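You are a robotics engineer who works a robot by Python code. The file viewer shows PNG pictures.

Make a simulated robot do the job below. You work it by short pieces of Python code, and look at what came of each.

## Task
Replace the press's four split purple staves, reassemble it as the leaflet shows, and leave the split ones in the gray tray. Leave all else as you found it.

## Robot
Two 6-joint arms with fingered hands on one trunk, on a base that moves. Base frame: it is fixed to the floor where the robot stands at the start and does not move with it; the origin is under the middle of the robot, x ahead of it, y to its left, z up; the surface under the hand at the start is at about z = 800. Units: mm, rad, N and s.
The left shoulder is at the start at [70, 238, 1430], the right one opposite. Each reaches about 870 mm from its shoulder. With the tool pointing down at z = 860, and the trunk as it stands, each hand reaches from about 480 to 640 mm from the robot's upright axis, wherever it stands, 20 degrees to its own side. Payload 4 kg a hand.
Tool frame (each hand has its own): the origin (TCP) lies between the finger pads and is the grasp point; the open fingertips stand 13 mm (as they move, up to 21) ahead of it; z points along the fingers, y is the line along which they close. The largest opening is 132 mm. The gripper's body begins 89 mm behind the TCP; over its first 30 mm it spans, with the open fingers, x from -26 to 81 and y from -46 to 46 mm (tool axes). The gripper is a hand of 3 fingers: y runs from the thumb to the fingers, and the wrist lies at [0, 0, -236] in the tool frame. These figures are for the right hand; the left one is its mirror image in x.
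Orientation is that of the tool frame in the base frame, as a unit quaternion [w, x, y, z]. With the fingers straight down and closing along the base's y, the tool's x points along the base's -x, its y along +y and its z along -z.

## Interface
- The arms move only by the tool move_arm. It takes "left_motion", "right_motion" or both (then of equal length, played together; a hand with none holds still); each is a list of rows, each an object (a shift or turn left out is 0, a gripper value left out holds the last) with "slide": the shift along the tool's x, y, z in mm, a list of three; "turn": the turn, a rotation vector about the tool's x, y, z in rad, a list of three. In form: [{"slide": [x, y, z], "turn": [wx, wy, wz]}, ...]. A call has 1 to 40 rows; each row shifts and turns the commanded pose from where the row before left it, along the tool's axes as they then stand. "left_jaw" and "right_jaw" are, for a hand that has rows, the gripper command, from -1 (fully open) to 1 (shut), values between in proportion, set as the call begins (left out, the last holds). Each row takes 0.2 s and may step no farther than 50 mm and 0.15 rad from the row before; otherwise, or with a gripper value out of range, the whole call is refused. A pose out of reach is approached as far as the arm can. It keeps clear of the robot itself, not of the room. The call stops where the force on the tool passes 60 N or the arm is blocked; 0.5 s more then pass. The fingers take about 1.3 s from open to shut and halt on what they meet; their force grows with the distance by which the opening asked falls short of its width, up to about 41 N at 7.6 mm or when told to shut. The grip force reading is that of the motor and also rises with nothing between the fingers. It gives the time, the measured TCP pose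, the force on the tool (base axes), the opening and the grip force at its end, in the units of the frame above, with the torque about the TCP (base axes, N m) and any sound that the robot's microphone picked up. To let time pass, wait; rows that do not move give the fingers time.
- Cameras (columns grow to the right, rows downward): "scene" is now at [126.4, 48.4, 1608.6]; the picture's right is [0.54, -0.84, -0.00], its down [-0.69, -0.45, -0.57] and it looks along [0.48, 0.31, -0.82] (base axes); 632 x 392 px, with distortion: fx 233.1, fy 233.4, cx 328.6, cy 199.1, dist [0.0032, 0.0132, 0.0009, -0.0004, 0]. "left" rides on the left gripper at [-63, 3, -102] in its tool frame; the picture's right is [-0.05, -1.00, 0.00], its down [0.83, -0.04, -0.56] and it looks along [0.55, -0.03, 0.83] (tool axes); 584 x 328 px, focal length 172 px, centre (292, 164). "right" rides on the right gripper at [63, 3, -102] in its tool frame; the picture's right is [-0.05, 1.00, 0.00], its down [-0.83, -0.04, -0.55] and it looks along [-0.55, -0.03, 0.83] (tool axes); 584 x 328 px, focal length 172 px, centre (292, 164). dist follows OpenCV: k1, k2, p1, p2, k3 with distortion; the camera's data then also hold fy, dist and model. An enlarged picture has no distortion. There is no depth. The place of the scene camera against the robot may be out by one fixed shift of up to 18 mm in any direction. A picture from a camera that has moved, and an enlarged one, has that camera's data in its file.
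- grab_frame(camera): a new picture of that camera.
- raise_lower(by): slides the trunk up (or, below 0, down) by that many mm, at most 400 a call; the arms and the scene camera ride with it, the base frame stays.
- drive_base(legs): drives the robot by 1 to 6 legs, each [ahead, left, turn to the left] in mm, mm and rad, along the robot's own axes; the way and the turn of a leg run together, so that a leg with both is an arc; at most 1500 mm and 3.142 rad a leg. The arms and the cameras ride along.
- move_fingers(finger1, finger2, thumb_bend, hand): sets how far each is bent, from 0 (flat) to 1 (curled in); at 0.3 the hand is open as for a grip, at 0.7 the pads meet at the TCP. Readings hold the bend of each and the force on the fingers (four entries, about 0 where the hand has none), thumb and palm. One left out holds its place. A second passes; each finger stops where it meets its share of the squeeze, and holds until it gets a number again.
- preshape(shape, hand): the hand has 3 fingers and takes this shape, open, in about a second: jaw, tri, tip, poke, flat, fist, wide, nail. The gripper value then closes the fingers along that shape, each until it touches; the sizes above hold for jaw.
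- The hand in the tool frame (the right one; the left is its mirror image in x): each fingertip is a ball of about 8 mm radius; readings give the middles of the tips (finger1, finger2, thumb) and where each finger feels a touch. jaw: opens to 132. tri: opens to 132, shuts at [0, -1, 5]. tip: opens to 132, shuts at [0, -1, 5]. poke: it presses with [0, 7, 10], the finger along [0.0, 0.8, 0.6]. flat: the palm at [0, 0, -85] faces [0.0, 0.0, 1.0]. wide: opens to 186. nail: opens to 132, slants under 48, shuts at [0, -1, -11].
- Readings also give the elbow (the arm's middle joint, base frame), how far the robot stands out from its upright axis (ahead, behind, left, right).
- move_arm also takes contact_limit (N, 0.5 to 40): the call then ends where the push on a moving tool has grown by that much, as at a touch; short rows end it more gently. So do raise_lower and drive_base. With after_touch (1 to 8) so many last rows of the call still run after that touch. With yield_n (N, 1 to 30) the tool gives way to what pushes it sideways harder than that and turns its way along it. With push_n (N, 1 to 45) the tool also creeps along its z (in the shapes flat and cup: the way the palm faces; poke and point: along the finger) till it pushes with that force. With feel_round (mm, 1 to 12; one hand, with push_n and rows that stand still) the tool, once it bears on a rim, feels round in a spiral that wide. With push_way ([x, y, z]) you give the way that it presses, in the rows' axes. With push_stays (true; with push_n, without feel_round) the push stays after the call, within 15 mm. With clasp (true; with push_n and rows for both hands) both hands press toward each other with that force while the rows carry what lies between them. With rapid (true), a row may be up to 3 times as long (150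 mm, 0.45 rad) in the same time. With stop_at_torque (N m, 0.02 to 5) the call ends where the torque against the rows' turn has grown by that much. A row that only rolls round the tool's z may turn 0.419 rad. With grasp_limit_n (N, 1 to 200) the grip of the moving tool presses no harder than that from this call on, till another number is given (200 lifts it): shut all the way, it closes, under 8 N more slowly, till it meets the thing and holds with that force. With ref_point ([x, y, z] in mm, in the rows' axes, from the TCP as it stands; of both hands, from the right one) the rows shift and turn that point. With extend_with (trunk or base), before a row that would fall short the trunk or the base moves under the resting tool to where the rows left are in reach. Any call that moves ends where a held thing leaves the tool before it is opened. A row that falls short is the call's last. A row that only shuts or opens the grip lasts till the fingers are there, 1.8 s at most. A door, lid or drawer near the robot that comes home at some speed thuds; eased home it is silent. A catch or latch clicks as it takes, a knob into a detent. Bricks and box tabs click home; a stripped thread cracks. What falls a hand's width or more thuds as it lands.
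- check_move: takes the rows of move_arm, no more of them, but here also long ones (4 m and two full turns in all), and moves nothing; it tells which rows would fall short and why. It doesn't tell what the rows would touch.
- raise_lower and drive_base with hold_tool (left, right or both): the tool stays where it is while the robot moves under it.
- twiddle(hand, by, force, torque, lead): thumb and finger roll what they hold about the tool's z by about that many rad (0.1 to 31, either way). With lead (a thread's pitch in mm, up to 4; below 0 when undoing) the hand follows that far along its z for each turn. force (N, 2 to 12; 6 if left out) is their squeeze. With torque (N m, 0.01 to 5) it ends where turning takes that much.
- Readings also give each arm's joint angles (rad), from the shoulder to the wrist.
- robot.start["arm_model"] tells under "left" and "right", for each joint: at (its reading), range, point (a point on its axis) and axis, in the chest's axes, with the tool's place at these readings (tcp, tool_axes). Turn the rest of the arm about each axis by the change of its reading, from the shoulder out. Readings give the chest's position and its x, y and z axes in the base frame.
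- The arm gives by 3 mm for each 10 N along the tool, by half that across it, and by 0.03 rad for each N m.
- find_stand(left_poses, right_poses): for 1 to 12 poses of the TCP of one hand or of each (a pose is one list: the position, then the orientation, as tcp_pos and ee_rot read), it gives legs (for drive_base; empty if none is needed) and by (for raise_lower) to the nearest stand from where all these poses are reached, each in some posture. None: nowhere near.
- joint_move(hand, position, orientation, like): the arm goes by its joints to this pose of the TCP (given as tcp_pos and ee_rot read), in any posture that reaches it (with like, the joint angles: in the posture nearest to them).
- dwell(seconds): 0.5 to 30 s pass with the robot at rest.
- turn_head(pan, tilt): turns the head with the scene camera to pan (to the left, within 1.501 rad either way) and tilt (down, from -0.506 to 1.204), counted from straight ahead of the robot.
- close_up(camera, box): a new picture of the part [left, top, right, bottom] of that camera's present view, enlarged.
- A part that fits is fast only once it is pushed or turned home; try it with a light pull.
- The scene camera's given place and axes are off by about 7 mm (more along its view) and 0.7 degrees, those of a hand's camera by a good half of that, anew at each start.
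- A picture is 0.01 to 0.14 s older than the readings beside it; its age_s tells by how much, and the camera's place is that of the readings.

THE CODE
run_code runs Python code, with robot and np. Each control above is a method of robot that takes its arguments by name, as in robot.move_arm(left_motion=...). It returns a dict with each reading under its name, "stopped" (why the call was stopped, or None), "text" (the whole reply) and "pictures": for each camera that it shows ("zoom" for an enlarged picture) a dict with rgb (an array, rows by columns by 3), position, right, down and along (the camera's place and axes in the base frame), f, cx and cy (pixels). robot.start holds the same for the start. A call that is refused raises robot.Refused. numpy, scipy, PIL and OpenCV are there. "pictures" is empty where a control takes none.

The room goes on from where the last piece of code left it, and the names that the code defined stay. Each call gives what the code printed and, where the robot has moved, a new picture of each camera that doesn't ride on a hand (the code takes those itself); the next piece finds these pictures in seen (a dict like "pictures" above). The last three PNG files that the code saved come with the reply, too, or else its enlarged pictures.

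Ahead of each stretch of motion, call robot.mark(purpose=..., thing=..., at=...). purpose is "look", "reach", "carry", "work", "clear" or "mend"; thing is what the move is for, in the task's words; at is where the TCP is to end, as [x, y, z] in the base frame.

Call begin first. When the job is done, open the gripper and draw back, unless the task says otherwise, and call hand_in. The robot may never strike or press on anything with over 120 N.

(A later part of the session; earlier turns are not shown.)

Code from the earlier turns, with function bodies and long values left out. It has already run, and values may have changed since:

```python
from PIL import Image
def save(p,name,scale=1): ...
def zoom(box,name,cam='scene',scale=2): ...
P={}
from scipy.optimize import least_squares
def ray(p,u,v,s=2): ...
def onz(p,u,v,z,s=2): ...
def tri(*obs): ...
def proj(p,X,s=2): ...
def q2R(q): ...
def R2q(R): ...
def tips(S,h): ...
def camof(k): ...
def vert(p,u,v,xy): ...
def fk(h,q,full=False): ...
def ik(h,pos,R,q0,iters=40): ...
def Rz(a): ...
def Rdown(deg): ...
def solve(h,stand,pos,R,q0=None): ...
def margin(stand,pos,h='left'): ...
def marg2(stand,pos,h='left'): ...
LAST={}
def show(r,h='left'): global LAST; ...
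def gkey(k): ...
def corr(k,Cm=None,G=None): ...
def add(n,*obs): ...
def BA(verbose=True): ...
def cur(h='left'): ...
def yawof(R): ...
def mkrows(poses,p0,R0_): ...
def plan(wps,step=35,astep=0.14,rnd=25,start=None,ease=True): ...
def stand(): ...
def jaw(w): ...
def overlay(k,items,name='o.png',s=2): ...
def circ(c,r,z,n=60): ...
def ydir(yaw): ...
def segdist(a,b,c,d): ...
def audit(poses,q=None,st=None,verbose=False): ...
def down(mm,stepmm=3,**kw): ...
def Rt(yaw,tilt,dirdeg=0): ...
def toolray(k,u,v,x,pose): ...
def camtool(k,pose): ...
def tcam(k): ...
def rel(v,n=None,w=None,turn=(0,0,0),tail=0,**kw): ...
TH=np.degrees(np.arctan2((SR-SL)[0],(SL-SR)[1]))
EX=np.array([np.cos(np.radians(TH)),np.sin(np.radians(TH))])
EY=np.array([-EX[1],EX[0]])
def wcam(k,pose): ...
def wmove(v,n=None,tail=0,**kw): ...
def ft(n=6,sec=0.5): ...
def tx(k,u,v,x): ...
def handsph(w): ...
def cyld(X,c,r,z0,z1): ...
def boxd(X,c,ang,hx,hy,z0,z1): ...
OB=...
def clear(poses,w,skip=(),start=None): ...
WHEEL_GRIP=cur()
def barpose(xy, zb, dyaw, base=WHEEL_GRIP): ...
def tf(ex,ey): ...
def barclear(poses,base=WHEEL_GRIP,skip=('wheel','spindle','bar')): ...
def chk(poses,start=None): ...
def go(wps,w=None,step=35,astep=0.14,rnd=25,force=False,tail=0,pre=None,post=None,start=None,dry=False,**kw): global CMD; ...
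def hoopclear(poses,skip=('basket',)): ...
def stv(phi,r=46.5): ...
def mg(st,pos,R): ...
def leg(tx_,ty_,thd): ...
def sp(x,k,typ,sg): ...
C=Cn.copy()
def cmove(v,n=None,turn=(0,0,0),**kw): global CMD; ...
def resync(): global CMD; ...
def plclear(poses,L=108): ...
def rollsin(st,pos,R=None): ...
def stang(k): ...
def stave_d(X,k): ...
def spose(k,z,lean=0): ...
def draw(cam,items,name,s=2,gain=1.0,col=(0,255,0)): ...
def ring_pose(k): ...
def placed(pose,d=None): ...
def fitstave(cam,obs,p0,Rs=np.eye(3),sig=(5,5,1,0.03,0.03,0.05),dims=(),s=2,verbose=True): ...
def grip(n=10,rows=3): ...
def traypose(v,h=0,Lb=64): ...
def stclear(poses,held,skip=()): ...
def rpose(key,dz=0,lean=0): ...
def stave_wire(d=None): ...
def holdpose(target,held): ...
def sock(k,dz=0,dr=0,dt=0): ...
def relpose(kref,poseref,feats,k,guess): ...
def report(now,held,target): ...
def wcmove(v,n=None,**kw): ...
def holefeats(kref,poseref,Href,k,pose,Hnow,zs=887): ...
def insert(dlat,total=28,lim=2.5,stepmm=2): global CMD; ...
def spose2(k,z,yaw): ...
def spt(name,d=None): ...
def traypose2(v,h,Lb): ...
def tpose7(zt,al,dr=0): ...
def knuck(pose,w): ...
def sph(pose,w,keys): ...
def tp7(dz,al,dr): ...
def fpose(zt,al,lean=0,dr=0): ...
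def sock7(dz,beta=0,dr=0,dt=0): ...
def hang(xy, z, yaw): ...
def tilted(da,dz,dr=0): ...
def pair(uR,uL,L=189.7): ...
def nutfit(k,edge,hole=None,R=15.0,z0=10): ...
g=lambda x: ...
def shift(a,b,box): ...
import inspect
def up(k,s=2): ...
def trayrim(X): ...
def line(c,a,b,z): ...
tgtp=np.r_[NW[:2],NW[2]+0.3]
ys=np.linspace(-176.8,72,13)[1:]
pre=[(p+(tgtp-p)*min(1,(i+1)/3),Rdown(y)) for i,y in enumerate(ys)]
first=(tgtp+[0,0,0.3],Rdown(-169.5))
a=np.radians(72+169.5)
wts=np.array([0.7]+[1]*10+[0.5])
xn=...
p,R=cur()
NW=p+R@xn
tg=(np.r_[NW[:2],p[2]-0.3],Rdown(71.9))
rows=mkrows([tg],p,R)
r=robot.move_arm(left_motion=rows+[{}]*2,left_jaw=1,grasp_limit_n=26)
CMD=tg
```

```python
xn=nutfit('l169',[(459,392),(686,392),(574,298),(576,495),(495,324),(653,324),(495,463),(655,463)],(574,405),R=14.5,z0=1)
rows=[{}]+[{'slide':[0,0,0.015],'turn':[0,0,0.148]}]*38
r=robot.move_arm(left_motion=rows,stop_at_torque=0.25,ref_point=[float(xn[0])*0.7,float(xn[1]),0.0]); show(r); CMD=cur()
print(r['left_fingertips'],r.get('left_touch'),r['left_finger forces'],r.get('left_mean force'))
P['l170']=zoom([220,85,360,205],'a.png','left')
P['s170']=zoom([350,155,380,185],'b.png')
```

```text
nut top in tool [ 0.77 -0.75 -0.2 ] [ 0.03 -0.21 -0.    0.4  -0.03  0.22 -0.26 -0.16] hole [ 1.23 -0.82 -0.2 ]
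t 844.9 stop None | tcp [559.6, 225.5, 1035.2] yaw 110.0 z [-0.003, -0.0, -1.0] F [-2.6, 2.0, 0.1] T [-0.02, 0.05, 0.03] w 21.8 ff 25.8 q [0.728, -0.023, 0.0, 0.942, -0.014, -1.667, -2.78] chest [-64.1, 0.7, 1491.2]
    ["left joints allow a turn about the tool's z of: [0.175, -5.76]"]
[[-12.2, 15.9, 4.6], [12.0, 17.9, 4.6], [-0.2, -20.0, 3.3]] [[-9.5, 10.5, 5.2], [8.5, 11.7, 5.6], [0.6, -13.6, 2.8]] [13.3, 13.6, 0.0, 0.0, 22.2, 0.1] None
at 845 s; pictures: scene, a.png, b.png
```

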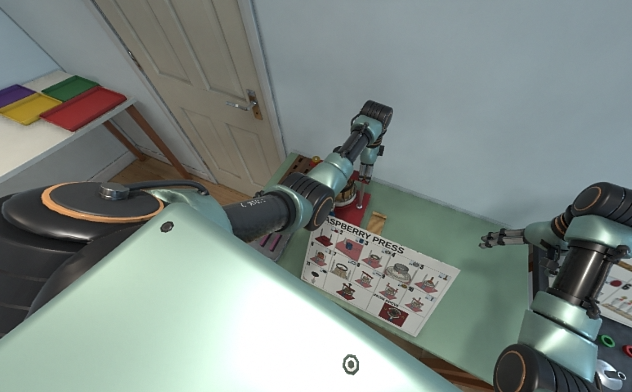

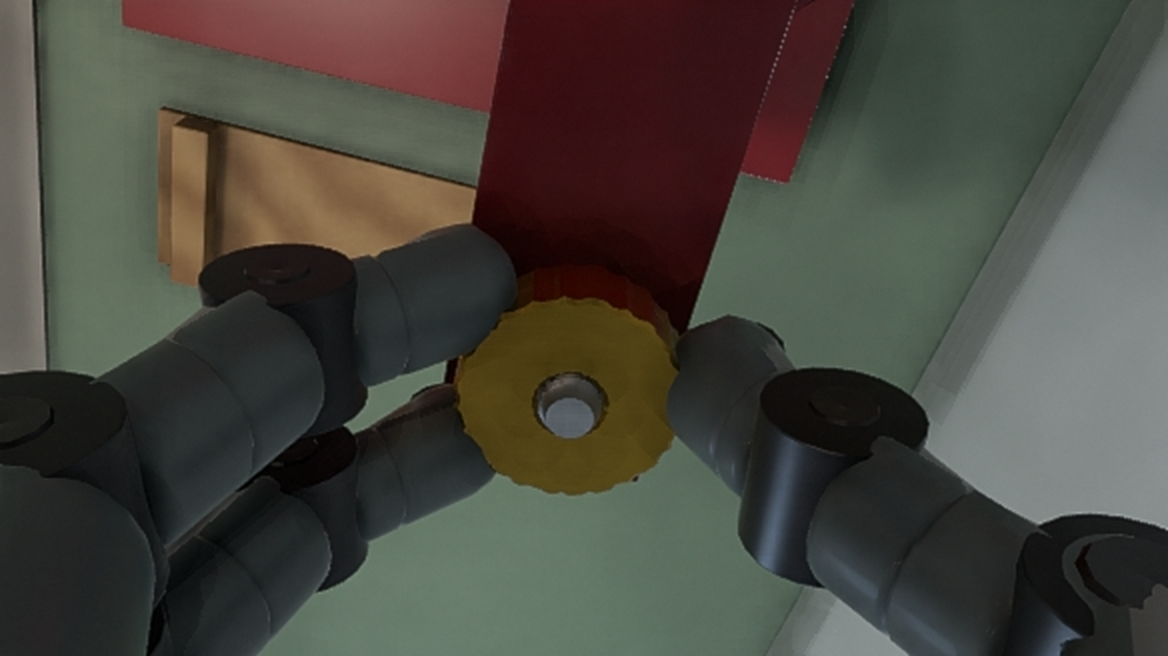

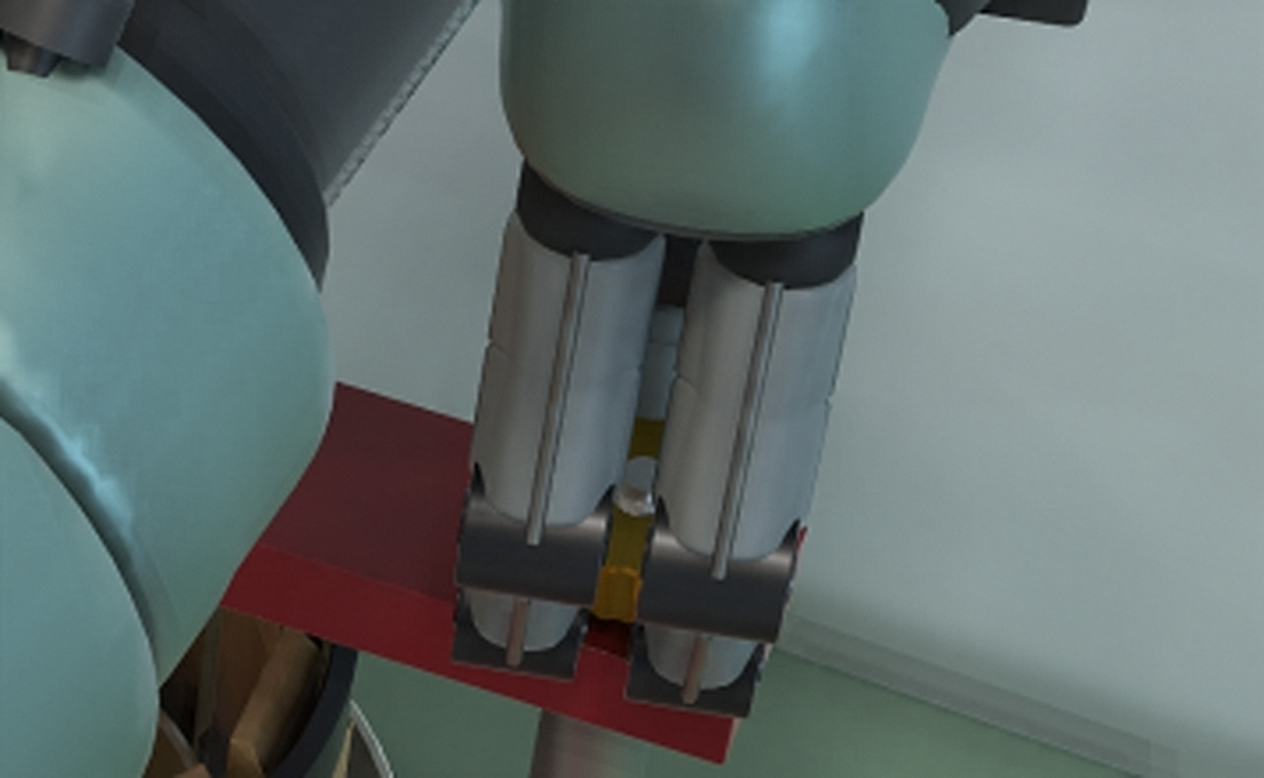

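```python
a=np.radians(200); wts=np.array([0.4]+[1]*8+[0.5])
rows=[{}]+[{'turn':[0,0,float(-a*w_/wts.sum())]} for w_ in wts]+[{}]
rows[1]['slide']=[0,0,-0.6]
if abs(rows[1]['turn'][2])>0.149: rows[1]['turn'][2]=-0.149
r=robot.move_arm(left_motion=rows,left_jaw=jaw(35)); show(r); CMD=cur()
P['l171']=zoom([220,85,360,205],'a.png','left')
P['s171']=zoom([350,155,380,185],'b.png')
```

```text
t 848.5 stop None | tcp [560.6, 223.7, 1037.2] yaw -50.4 z [-0.001, -0.002, -1.0] F [-0.3, 0.7, 0.2] T [0.0, 0.01, 0.0] w 35.4 ff 0.1 q [0.731, -0.023, 0.0, 0.944, -0.014, -1.672, 0.705] chest [-62.5, -1.1, 1492.2]
    ["left joints allow a turn about the tool's z of: [3.665, -2.269]"]
at 849 s; pictures: scene, a.png, b.png
```

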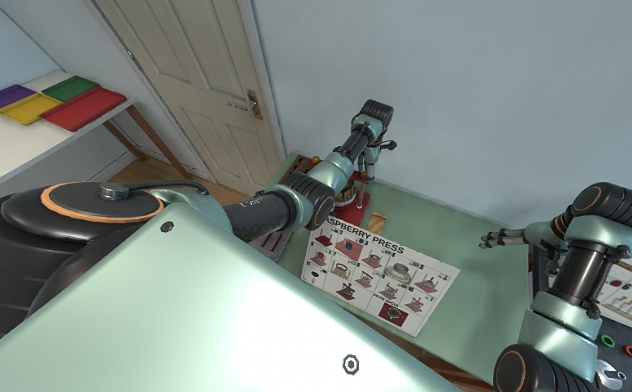

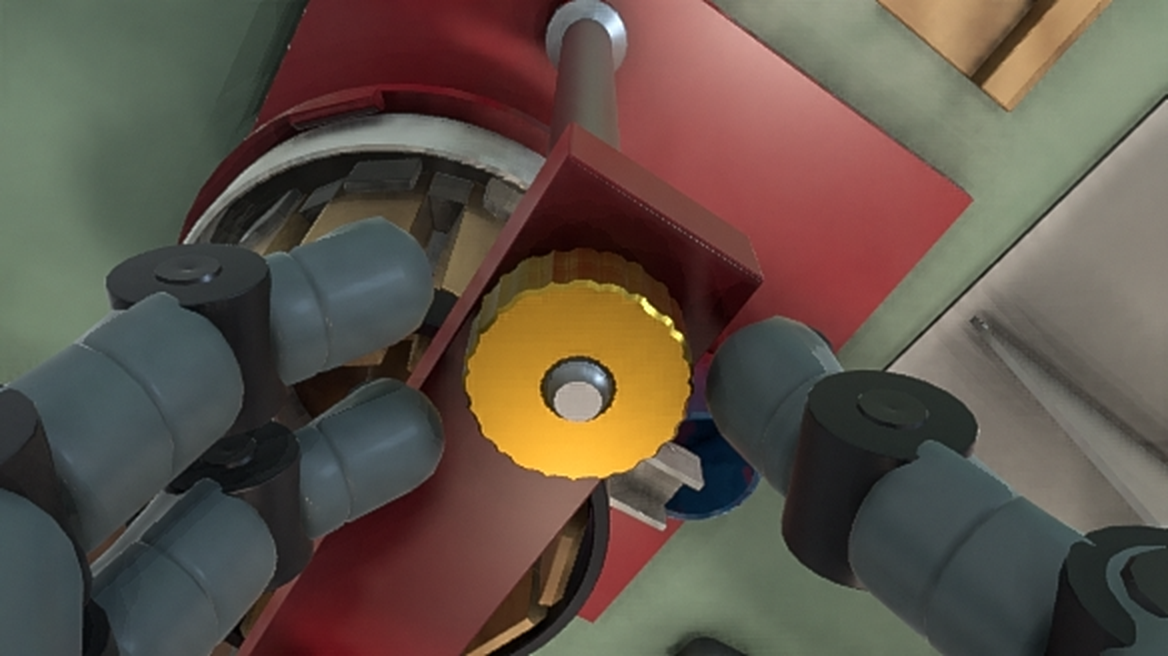

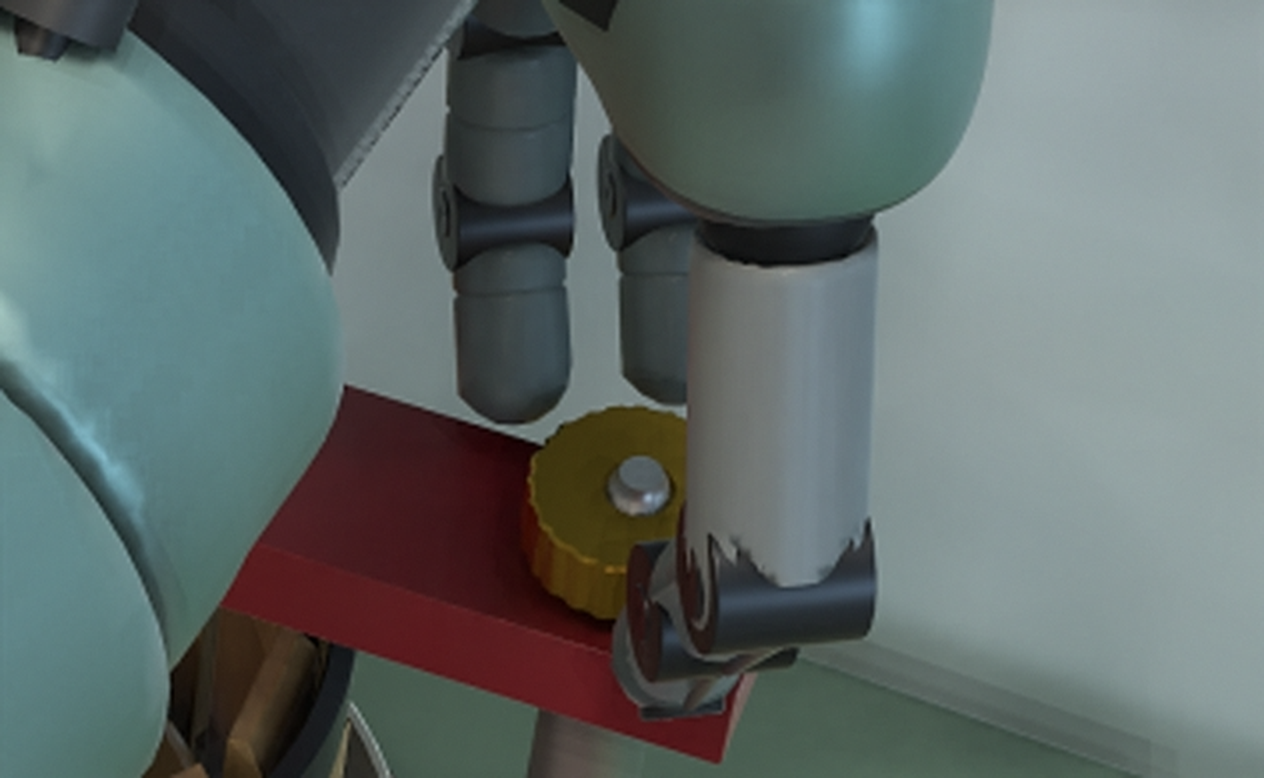

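```python
xn=nutfit('l171',[(464,378),(692,378),(578,281),(580,479),(499,307),(659,307),(499,447),(660,447)],(578,387),R=14.5,z0=1)
r=robot.move_arm(left_motion=[{'slide':[float(xn[0]),float(xn[1])+0.4,0]},{},{},{}],left_jaw=1,grasp_limit_n=28); show(r)
r=robot.move_arm(left_motion=[{'turn':[0,0,0.09]}]*38,stop_at_torque=0.25,ref_point=[0,-0.5,0]); show(r); CMD=cur()
print(r['left_fingertips'],r.get('left_touch'),r['left_finger forces'],r.get('left_mean force'))
P['l172']=zoom([220,85,360,205],'a.png','left')
P['s172']=zoom([350,155,380,185],'b.png')
```

```text
nut top in tool [-1.04 -1.3   0.93] [ 0.03 -0.12 -0.11  0.31  0.02  0.22 -0.2  -0.17] hole [-0.79 -1.23  0.93]
t 850.3 stop None | tcp [559.6, 223.0, 1036.3] yaw -50.7 z [0.0, -0.004, -1.0] F [0.3, -1.9, -0.2] T [0.04, -0.06, 0.03] w 21.9 ff 27.9 q [0.728, -0.026, 0.0, 0.946, -0.016, -1.67, 0.705] chest [-62.2, -1.5, 1492.2]
    ["left joints allow a turn about the tool's z of: [3.665, -2.269]"]
t 853.5 stop stopped in row 12 (left hand): the torque grew by the amount asked; the commanded pose is now the measured one | tcp [559.3, 223.2, 1035.9] yaw -105.4 z [-0.001, -0.006, -1.0] F [-2.4, -0.7, 0.1] T [-0.02, -0.05, 0.21] w 21.9 ff 27.1 q [0.726, -0.024, 0.0, 0.948, -0.016, -1.67, -0.253] chest [-63.0, -1.4, 1492.2]
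    ["left joints allow a turn about the tool's z of: [2.618, -3.142]", 'stopped in row 12 (left hand): the torque grew by the amount asked; the commanded pose is now the measured one']
[[-11.7, 15.0, 3.8], [12.4, 17.1, 4.8], [0.7, -19.7, 2.9]] [[-7.5, 12.1, 5.0], [7.2, 14.5, 5.5], [1.2, -13.9, 3.1]] [13.7, 19.4, 0.0, 0.0, 28.4, 0.1] None
at 854 s; pictures: scene, a.png, b.png
```

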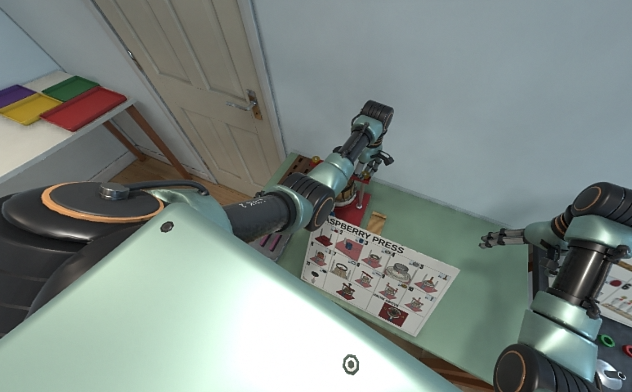

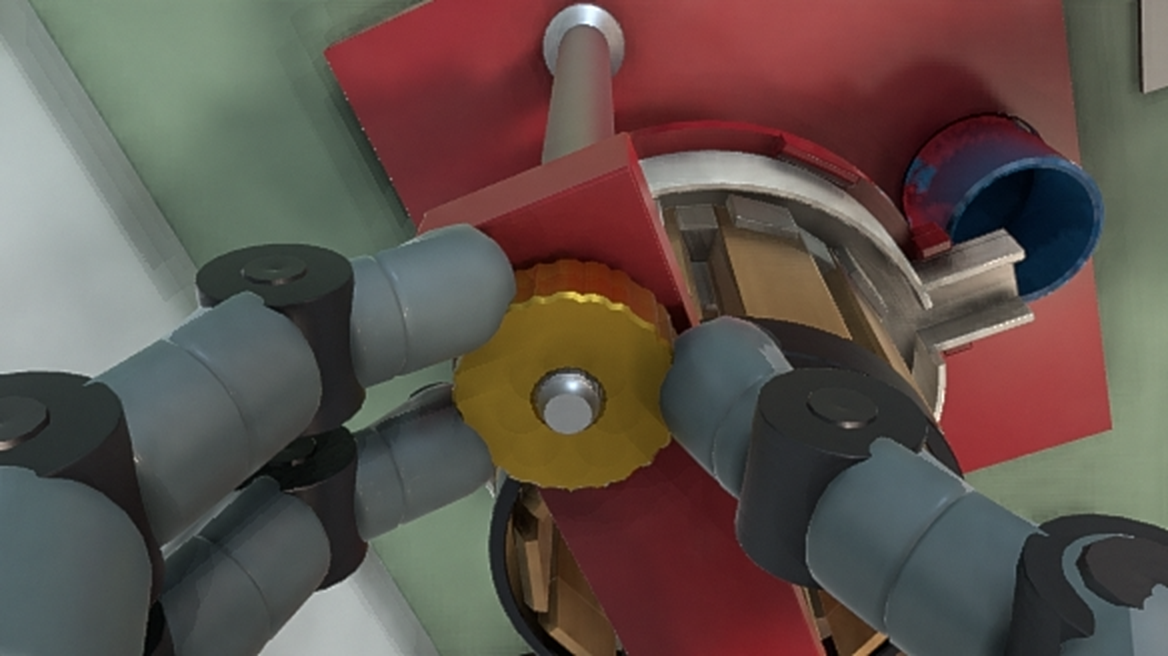

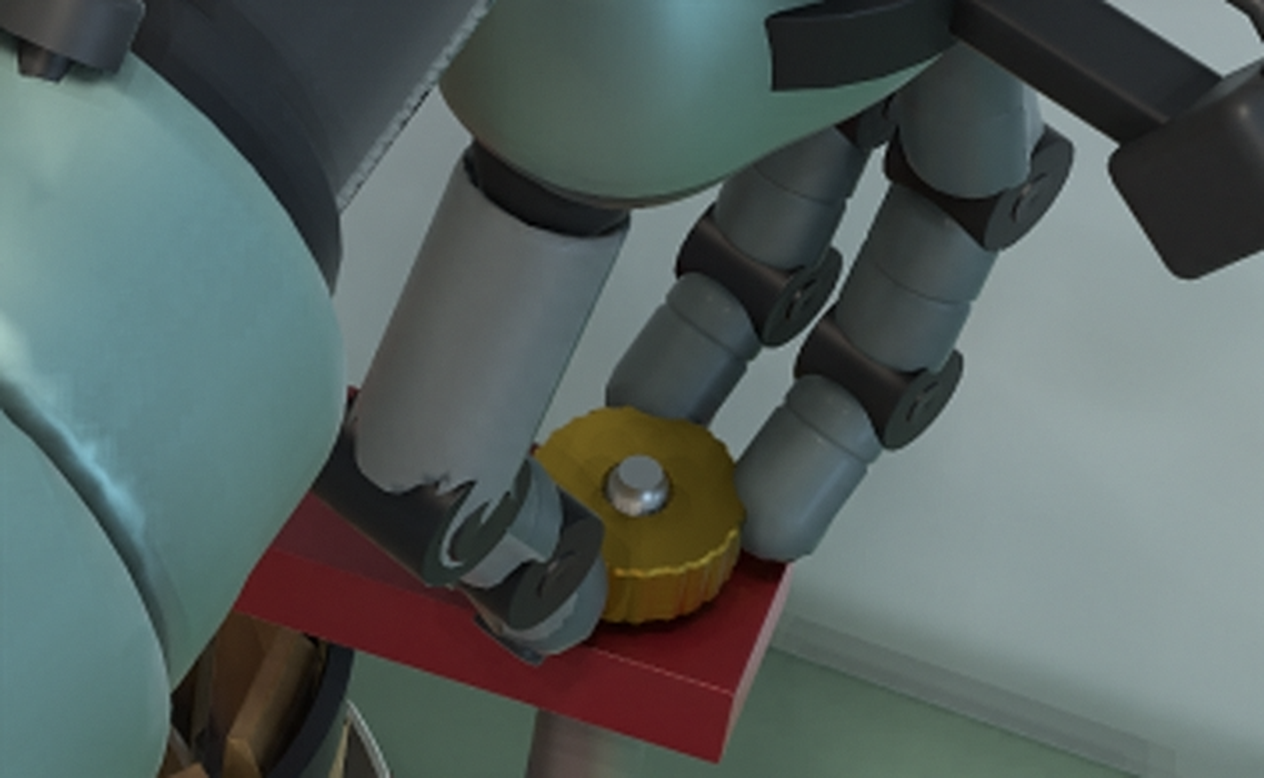

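```python
YW=TH-90
p0=CMD[0]; Cw=np.r_[C[:2],1106.5]; ey=np.r_[EY[:2],0]; ex=np.r_[EX[:2],0]
pre=[CMD,(p0+[0,0,4],Rdown(-103))]
wps=[(p0+[0,0,35],-93),(Cw-ey*62+[0,0,-4],YW),(Cw-ey*30+[0,0,1],YW)]
poses=go(wps,pre=pre,start=CMD,dry=True,step=25,astep=0.12)
clear(poses+[(Cw,Rdown(YW))],[30,84][1:],start=CMD)
audit(poses+[(Cw,Rdown(YW)),(Cw+[0,0,25],Rdown(YW))],verbose=True)
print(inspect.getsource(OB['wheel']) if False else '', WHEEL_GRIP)
```

```text
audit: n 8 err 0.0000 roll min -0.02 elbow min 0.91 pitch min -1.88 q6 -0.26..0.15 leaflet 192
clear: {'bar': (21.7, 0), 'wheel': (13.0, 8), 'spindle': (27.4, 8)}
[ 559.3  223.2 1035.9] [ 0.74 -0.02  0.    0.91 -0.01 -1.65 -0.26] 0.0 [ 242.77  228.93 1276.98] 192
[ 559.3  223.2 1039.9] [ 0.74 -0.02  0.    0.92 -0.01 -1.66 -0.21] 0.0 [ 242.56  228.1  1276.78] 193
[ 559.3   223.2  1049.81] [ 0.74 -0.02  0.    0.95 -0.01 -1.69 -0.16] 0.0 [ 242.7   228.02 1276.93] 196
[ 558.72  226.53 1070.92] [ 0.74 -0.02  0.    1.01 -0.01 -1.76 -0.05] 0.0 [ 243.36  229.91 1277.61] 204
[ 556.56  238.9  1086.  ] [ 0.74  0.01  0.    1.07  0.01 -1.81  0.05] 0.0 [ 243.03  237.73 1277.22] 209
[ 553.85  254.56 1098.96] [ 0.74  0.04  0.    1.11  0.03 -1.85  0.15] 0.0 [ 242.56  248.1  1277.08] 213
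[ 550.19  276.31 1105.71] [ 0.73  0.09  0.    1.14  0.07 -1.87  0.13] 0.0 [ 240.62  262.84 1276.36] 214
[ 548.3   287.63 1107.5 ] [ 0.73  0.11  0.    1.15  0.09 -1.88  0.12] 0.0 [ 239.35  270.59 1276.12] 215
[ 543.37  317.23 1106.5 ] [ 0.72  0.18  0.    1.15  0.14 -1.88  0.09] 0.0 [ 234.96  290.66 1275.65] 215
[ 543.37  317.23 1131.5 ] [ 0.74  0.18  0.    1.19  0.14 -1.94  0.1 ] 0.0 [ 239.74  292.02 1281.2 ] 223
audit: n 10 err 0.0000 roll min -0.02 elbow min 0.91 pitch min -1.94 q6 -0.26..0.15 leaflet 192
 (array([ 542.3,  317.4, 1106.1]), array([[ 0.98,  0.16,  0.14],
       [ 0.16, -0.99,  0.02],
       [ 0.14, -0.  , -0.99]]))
at 854 s; pictures: scene
```

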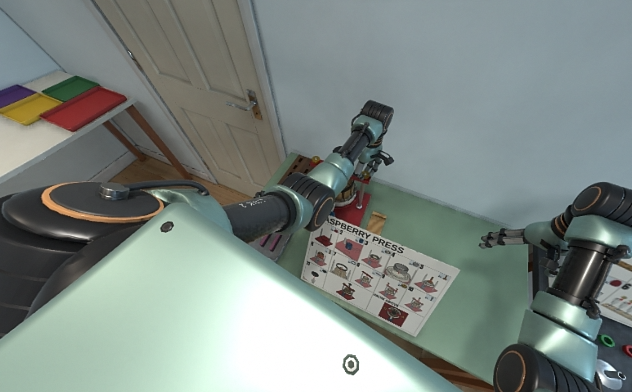

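```python
robot.mark(purpose='mend',thing='handwheel of the press',at=[float(x) for x in Cw])
r=go(wps,w=84,pre=[CMD]+pre,start=CMD,step=25,astep=0.12)
r=robot.grab_frame(camera='left'); P['l173']=r['pictures']['left']
Image.fromarray(up('l173')).save('a.png')
P['l174']=zoom([200,110,390,270],'b.png','left')
P['s174']=zoom([325,135,365,175],'c.png')
```

```text
audit: n 9 err 0.0000 roll min -0.02 elbow min 0.91 pitch min -1.88 q6 -0.26..0.15 leaflet 192
t 857.6 stop None | tcp [548.6, 287.8, 1106.5] yaw -81.1 z [0.003, 0.003, -1.0] F [0.0, -0.4, 0.0] T [0.02, -0.05, 0.01] w 81.9 ff 0.0 q [0.714, 0.105, 0.0, 1.189, 0.08, -1.897, 0.115] chest [-62.6, -0.7, 1492.2]
    ["left joints allow a turn about the tool's z of: [2.967, -2.793]"]
at 858 s; pictures: scene, a.png, b.png, c.png
```

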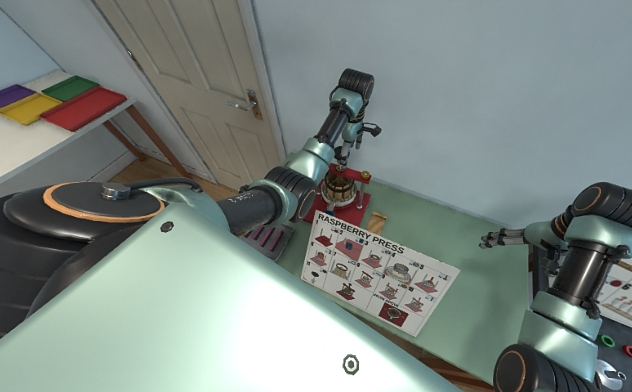

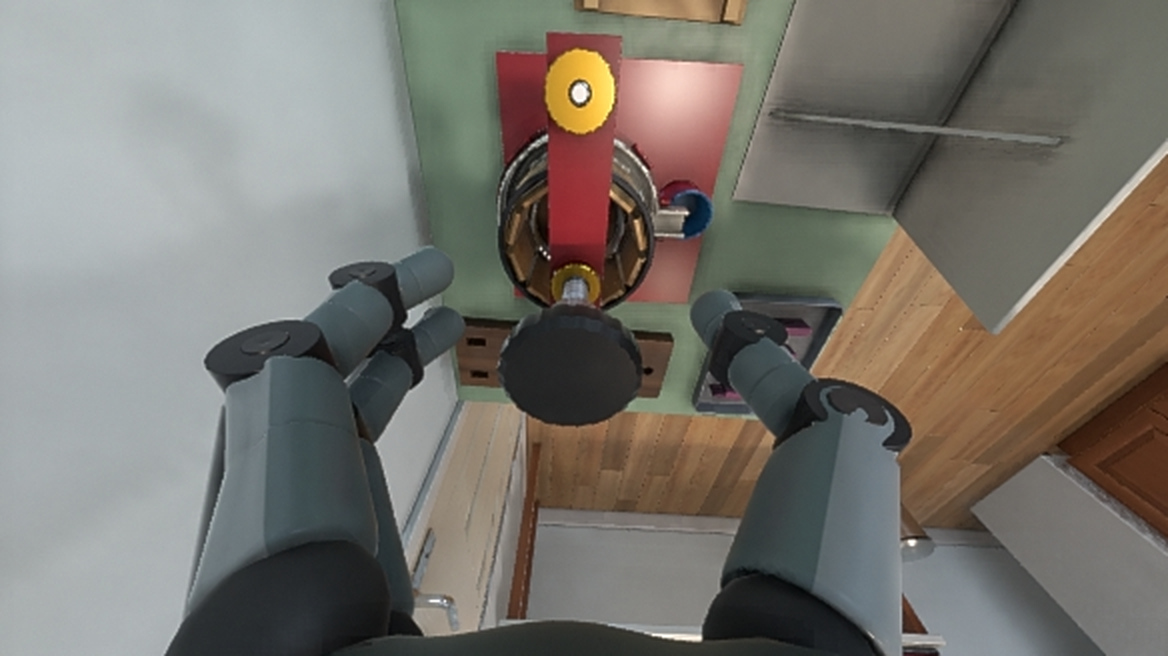

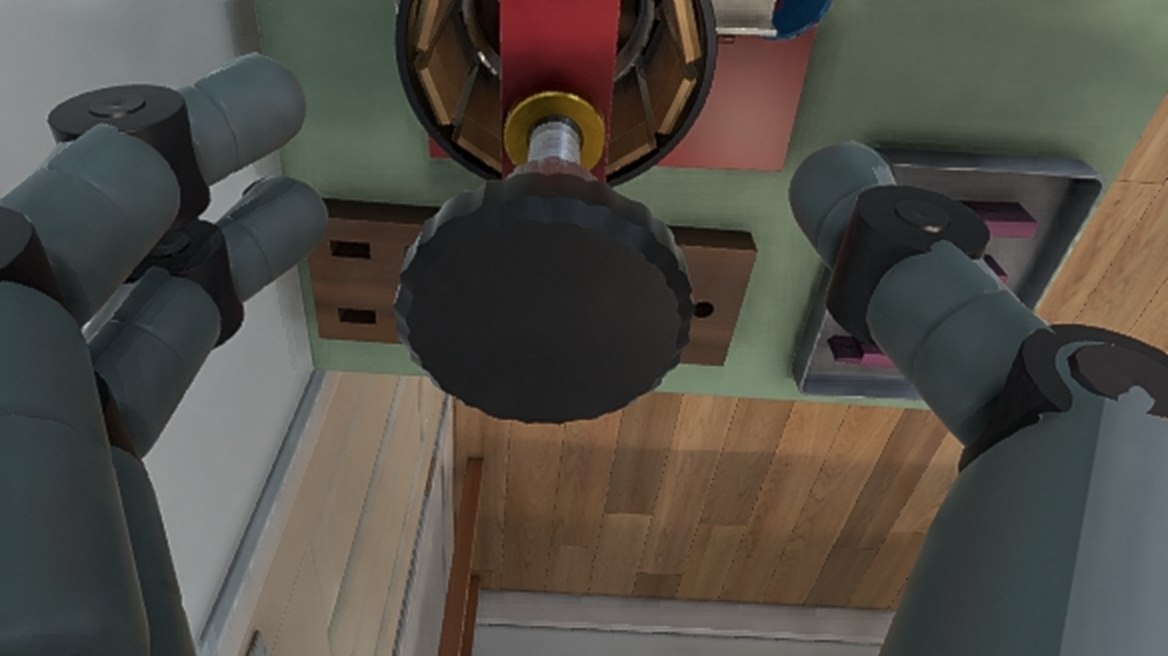

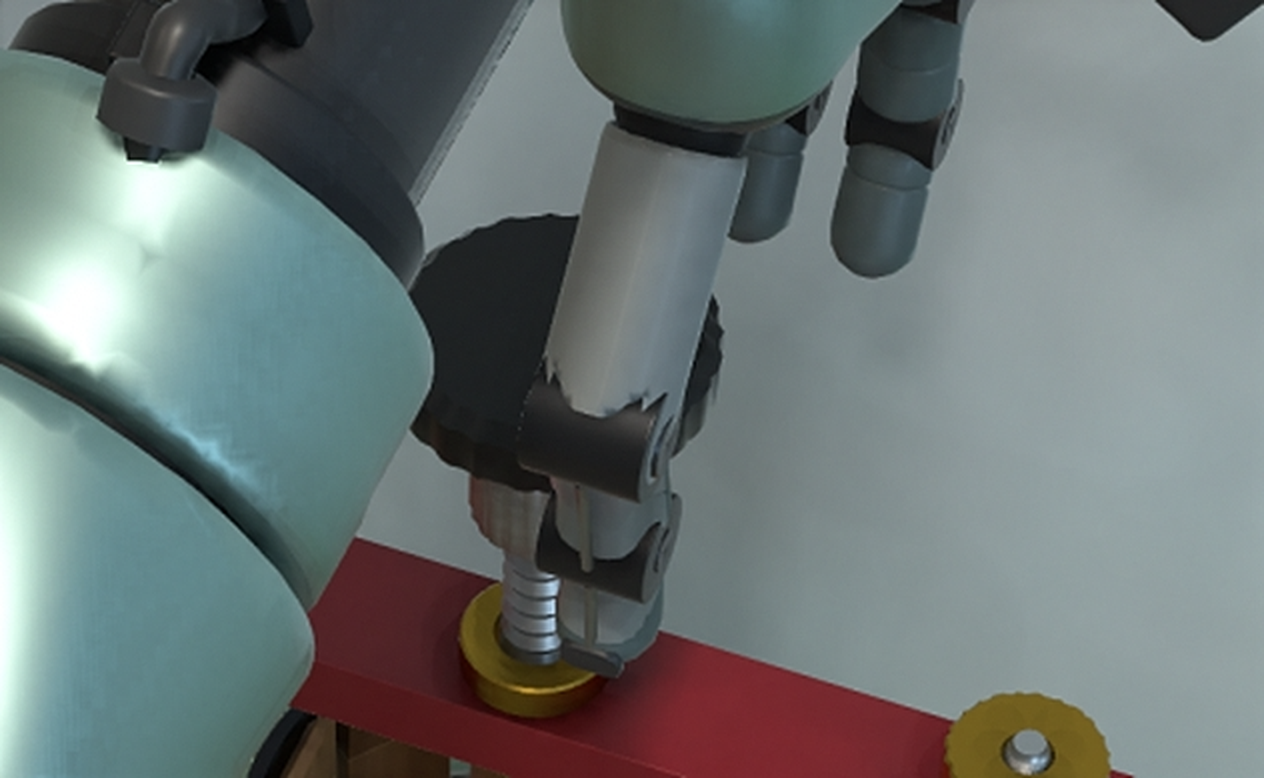

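```python
c=tcam('l174')
for Rw in (28,29,30):
    xw=nutfit('l174',[(394,305),(694,305),(548,197),(440,222),(650,222),(425,375),(660,380)],None,R=Rw,z0=0)
p,R=cur()
for z in (-4,-2,0,2):
    pts=[onz(c,u,v,z)[:2] for u,v in [(411,312),(680,315),(548,222),(552,423),(450,248),(640,250),(450,392),(645,394)]]
    o=least_squares(lambda x:[np.linalg.norm(q-x[:2])-x[2] for q in pts],[30,0,26]); print(z,o.x,np.round(o.fun,1),p+R@np.r_[o.x[:2],z])
# the nut and bushing as a check of the pose
c2=tcam('l173'); print('nutR',p+R@onz(c2,580,91,1106.5-1036.3),'bushing',p+R@onz(c,556,135,1106.5-1027))
```

```text
nut top in tool [26.54  0.28 -1.97] [-0.   -0.08 -0.81  0.14  0.82  0.14 -0.26] hole None
nut top in tool [29.71  0.29  1.58] [-0.   -0.08 -0.83  0.15  0.85  0.14 -0.27] hole None
nut top in tool [32.89  0.31  5.14] [-0.   -0.08 -0.86  0.15  0.88  0.15 -0.27] hole None
-4 [27.86 -0.14 25.09] [-0.  -0.2 -0.2 -0.1  0.2  0.1 -0.   0.2] [ 544.14  315.29 1110.57]
-2 [29.71 -0.13 25.6 ] [-0.  -0.2 -0.2 -0.1  0.2  0.1 -0.   0.2] [ 543.85  317.12 1108.58]
0 [31.56 -0.13 26.12] [-0.  -0.2 -0.2 -0.1  0.2  0.1 -0.   0.2] [ 543.57  318.95 1106.58]
2 [33.41 -0.13 26.63] [-0.  -0.2 -0.2 -0.1  0.2  0.1 -0.   0.3] [ 543.29  320.79 1104.59]
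nutR [ 560.47  224.1  1036.14] bushing [ 543.92  316.51 1027.07]
at 858 s; pictures: none, as the robot has not moved
```

```python
r=cmove([29.7,0.3,0.0],3,w=72,tail=1)
P['l175']=zoom([200,90,390,250],'a.png','left')
P['s175']=zoom([325,138,355,168],'c.png')
c=tcam('l175')
```

```text
t 858.8 stop None | tcp [545.0, 316.4, 1108.9] yaw -81.1 z [0.003, 0.003, -1.0] F [-0.2, 0.2, -0.1] T [0.0, 0.03, -0.03] w 71.0 ff 0.0 q [0.709, 0.169, 0.0, 1.19, 0.133, -1.897, 0.091] chest [-62.5, -1.0, 1492.2]
    ["left joints allow a turn about the tool's z of: [2.967, -2.793]"]
at 859 s; pictures: scene, a.png, c.png
```

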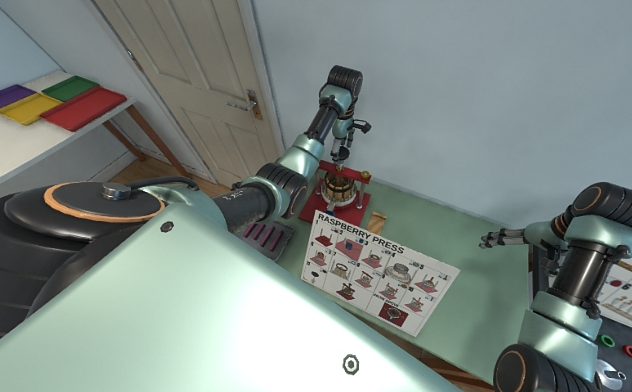

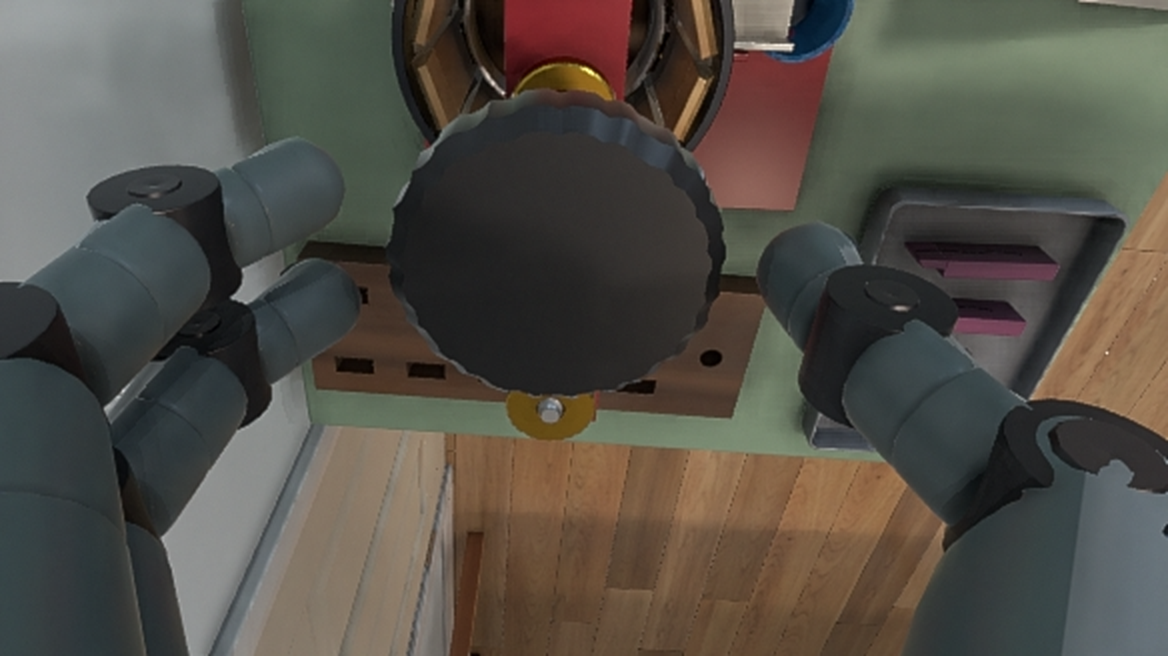

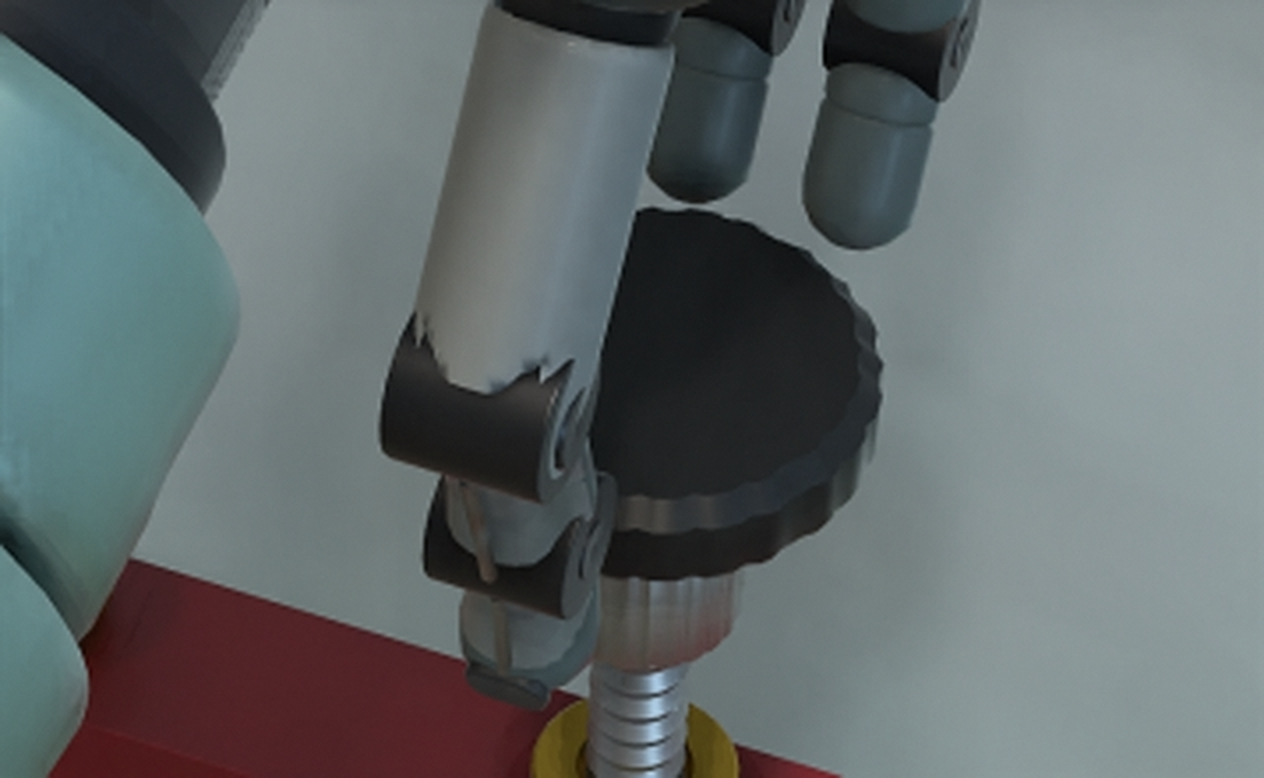

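```python
c=tcam('l175')
for z in (-4,-2,0,2):
    pts=[onz(c,u,v,z)[:2] for u,v in [(407,265),(709,265),(560,131),(555,395),(450,171),(665,171),(450,358),(665,358)]]
    o=least_squares(lambda x:[np.linalg.norm(q-x[:2])-x[2] for q in pts],[0,0,26]); print(z,o.x,np.round(o.fun,1))
# triangulate the top face's centre from the two views
print(LAST['left_fingertips'])
```

```text
-4 [-1.87 -1.05 24.73] [-0.4 -0.2  0.3  0.  -0.1  0.1  0.3 -0. ]
-2 [-0.63 -1.07 25.24] [-0.4 -0.2  0.3  0.  -0.1  0.1  0.3 -0. ]
0 [ 0.61 -1.09 25.74] [-0.4 -0.2  0.3  0.  -0.1  0.1  0.3 -0. ]
2 [ 1.85 -1.11 26.25] [-0.4 -0.2  0.3  0.  -0.1  0.1  0.3 -0. ]
[[-12.2, 44.0, 4.5], [11.7, 42.8, 5.2], [-0.7, -44.3, 4.4]]
at 859 s; pictures: none, as the robot has not moved
```

```python
r=cmove([0.3,-0.9,2.2],1,left_jaw=1,grasp_limit_n=38,tail=5)
print(r['left_fingertips'],r.get('left_touch'),r['left_finger forces'],r.get('left_mean force'))
P['s176']=zoom([325,138,355,168],'a.png')
P['l176']=zoom([200,90,390,250],'b.png','left')
```

```text
t 860.5 stop None | tcp [542.9, 316.7, 1106.0] yaw -81.1 z [0.003, 0.003, -1.0] F [-0.3, -0.7, -0.4] T [-0.01, 0.01, 0.03] w 49.3 ff 37.6 q [0.703, 0.169, 0.0, 1.192, 0.133, -1.894, 0.091] chest [-62.8, -0.7, 1492.2]
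    ["left joints allow a turn about the tool's z of: [2.967, -2.793]"]
[[-12.2, 33.4, 5.3], [11.6, 32.9, 5.1], [-0.1, -30.7, 2.8]] [[-9.6, 28.2, 4.7], [10.0, 27.8, 5.3], [0.2, -26.8, 3.3]] [18.5, 18.7, 0.2, 0.0, 37.5, 0.0] [-0.25, -0.15, -0.12]
at 860 s; pictures: scene, a.png, b.png
```

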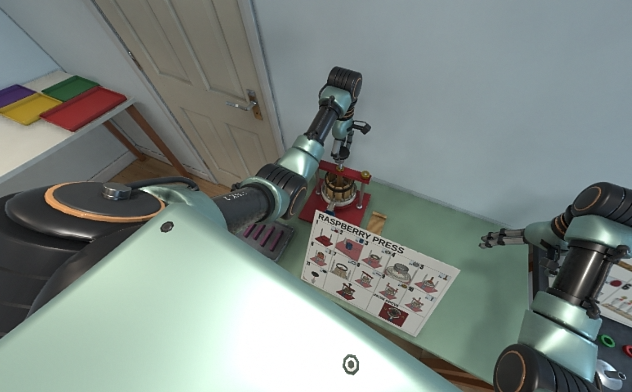

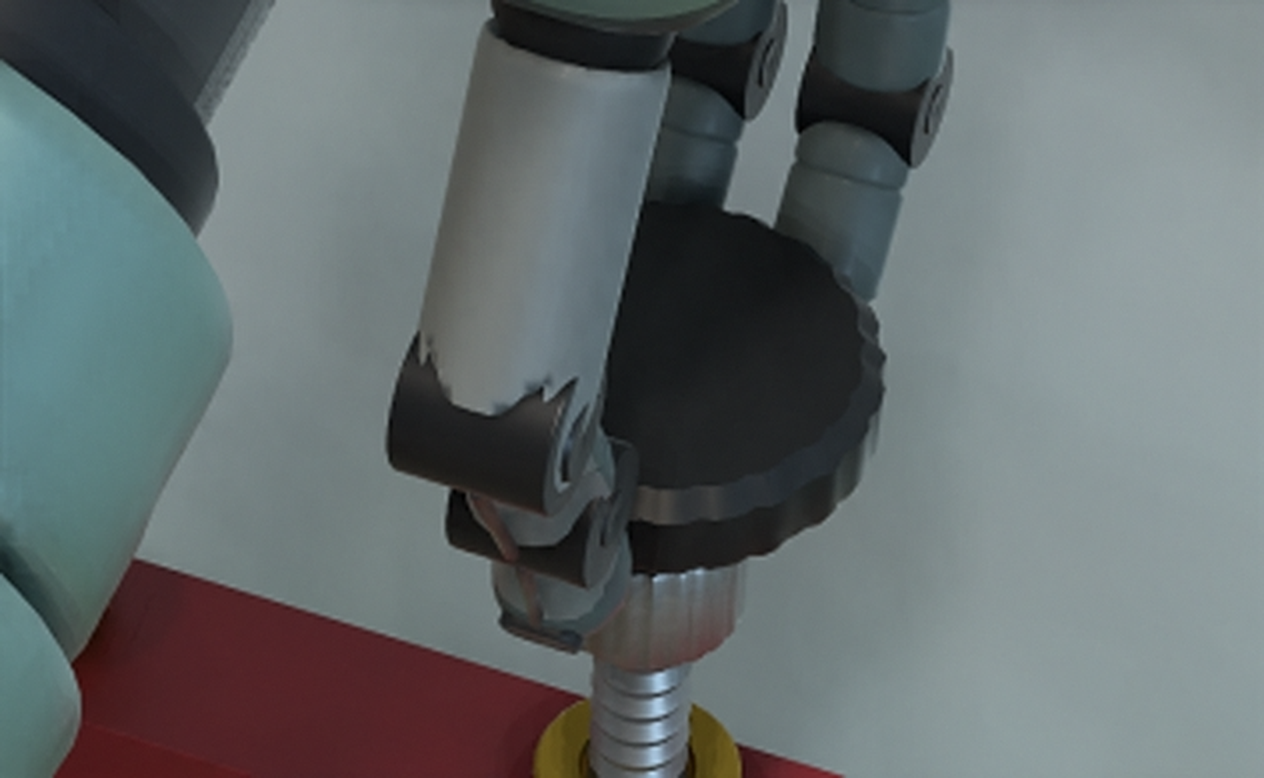

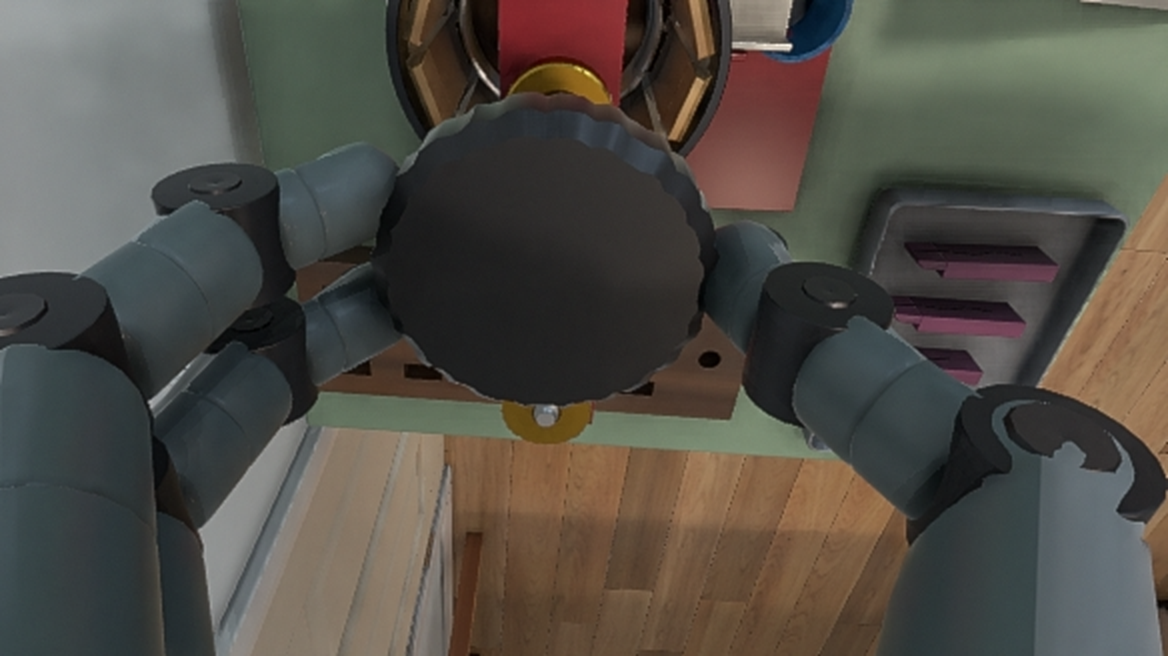

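```python
robot.mark(purpose='mend',thing='handwheel of the press, pressed home',at=[543.4,317.0,1103.5])
r=robot.move_arm(left_motion=[{}]*10,push_n=22); show(r)
print(r['left_fingertips'],r.get('left_touch'),r['left_finger forces'],r.get('left_mean force'))
P['s177']=zoom([325,138,355,168],'a.png')
P['l177']=zoom([200,90,390,250],'b.png','left')
```

```text
t 862.7 stop None | tcp [543.2, 316.0, 1102.1] yaw -81.0 z [0.016, 0.007, -1.0] F [-5.9, 1.8, 23.6] T [-0.03, 0.08, -0.01] w 50.2 ff 38.2 q [0.707, 0.168, 0.0, 1.166, 0.127, -1.866, 0.089] chest [-67.9, -0.5, 1491.9]
    ["left joints allow a turn about the tool's z of: [2.967, -2.793]", 'heard: snap']
[[-12.2, 32.1, 3.9], [11.5, 31.8, 4.8], [0.1, -33.3, 3.0]] [[-10.4, 28.1, 3.3], [10.3, 28.2, 5.0], [0.1, -27.3, 3.5]] [18.8, 19.4, 0.0, 0.1, 42.9, 0.1] [-4.08, 1.23, 17.5]
at 863 s; pictures: scene, a.png, b.png
```

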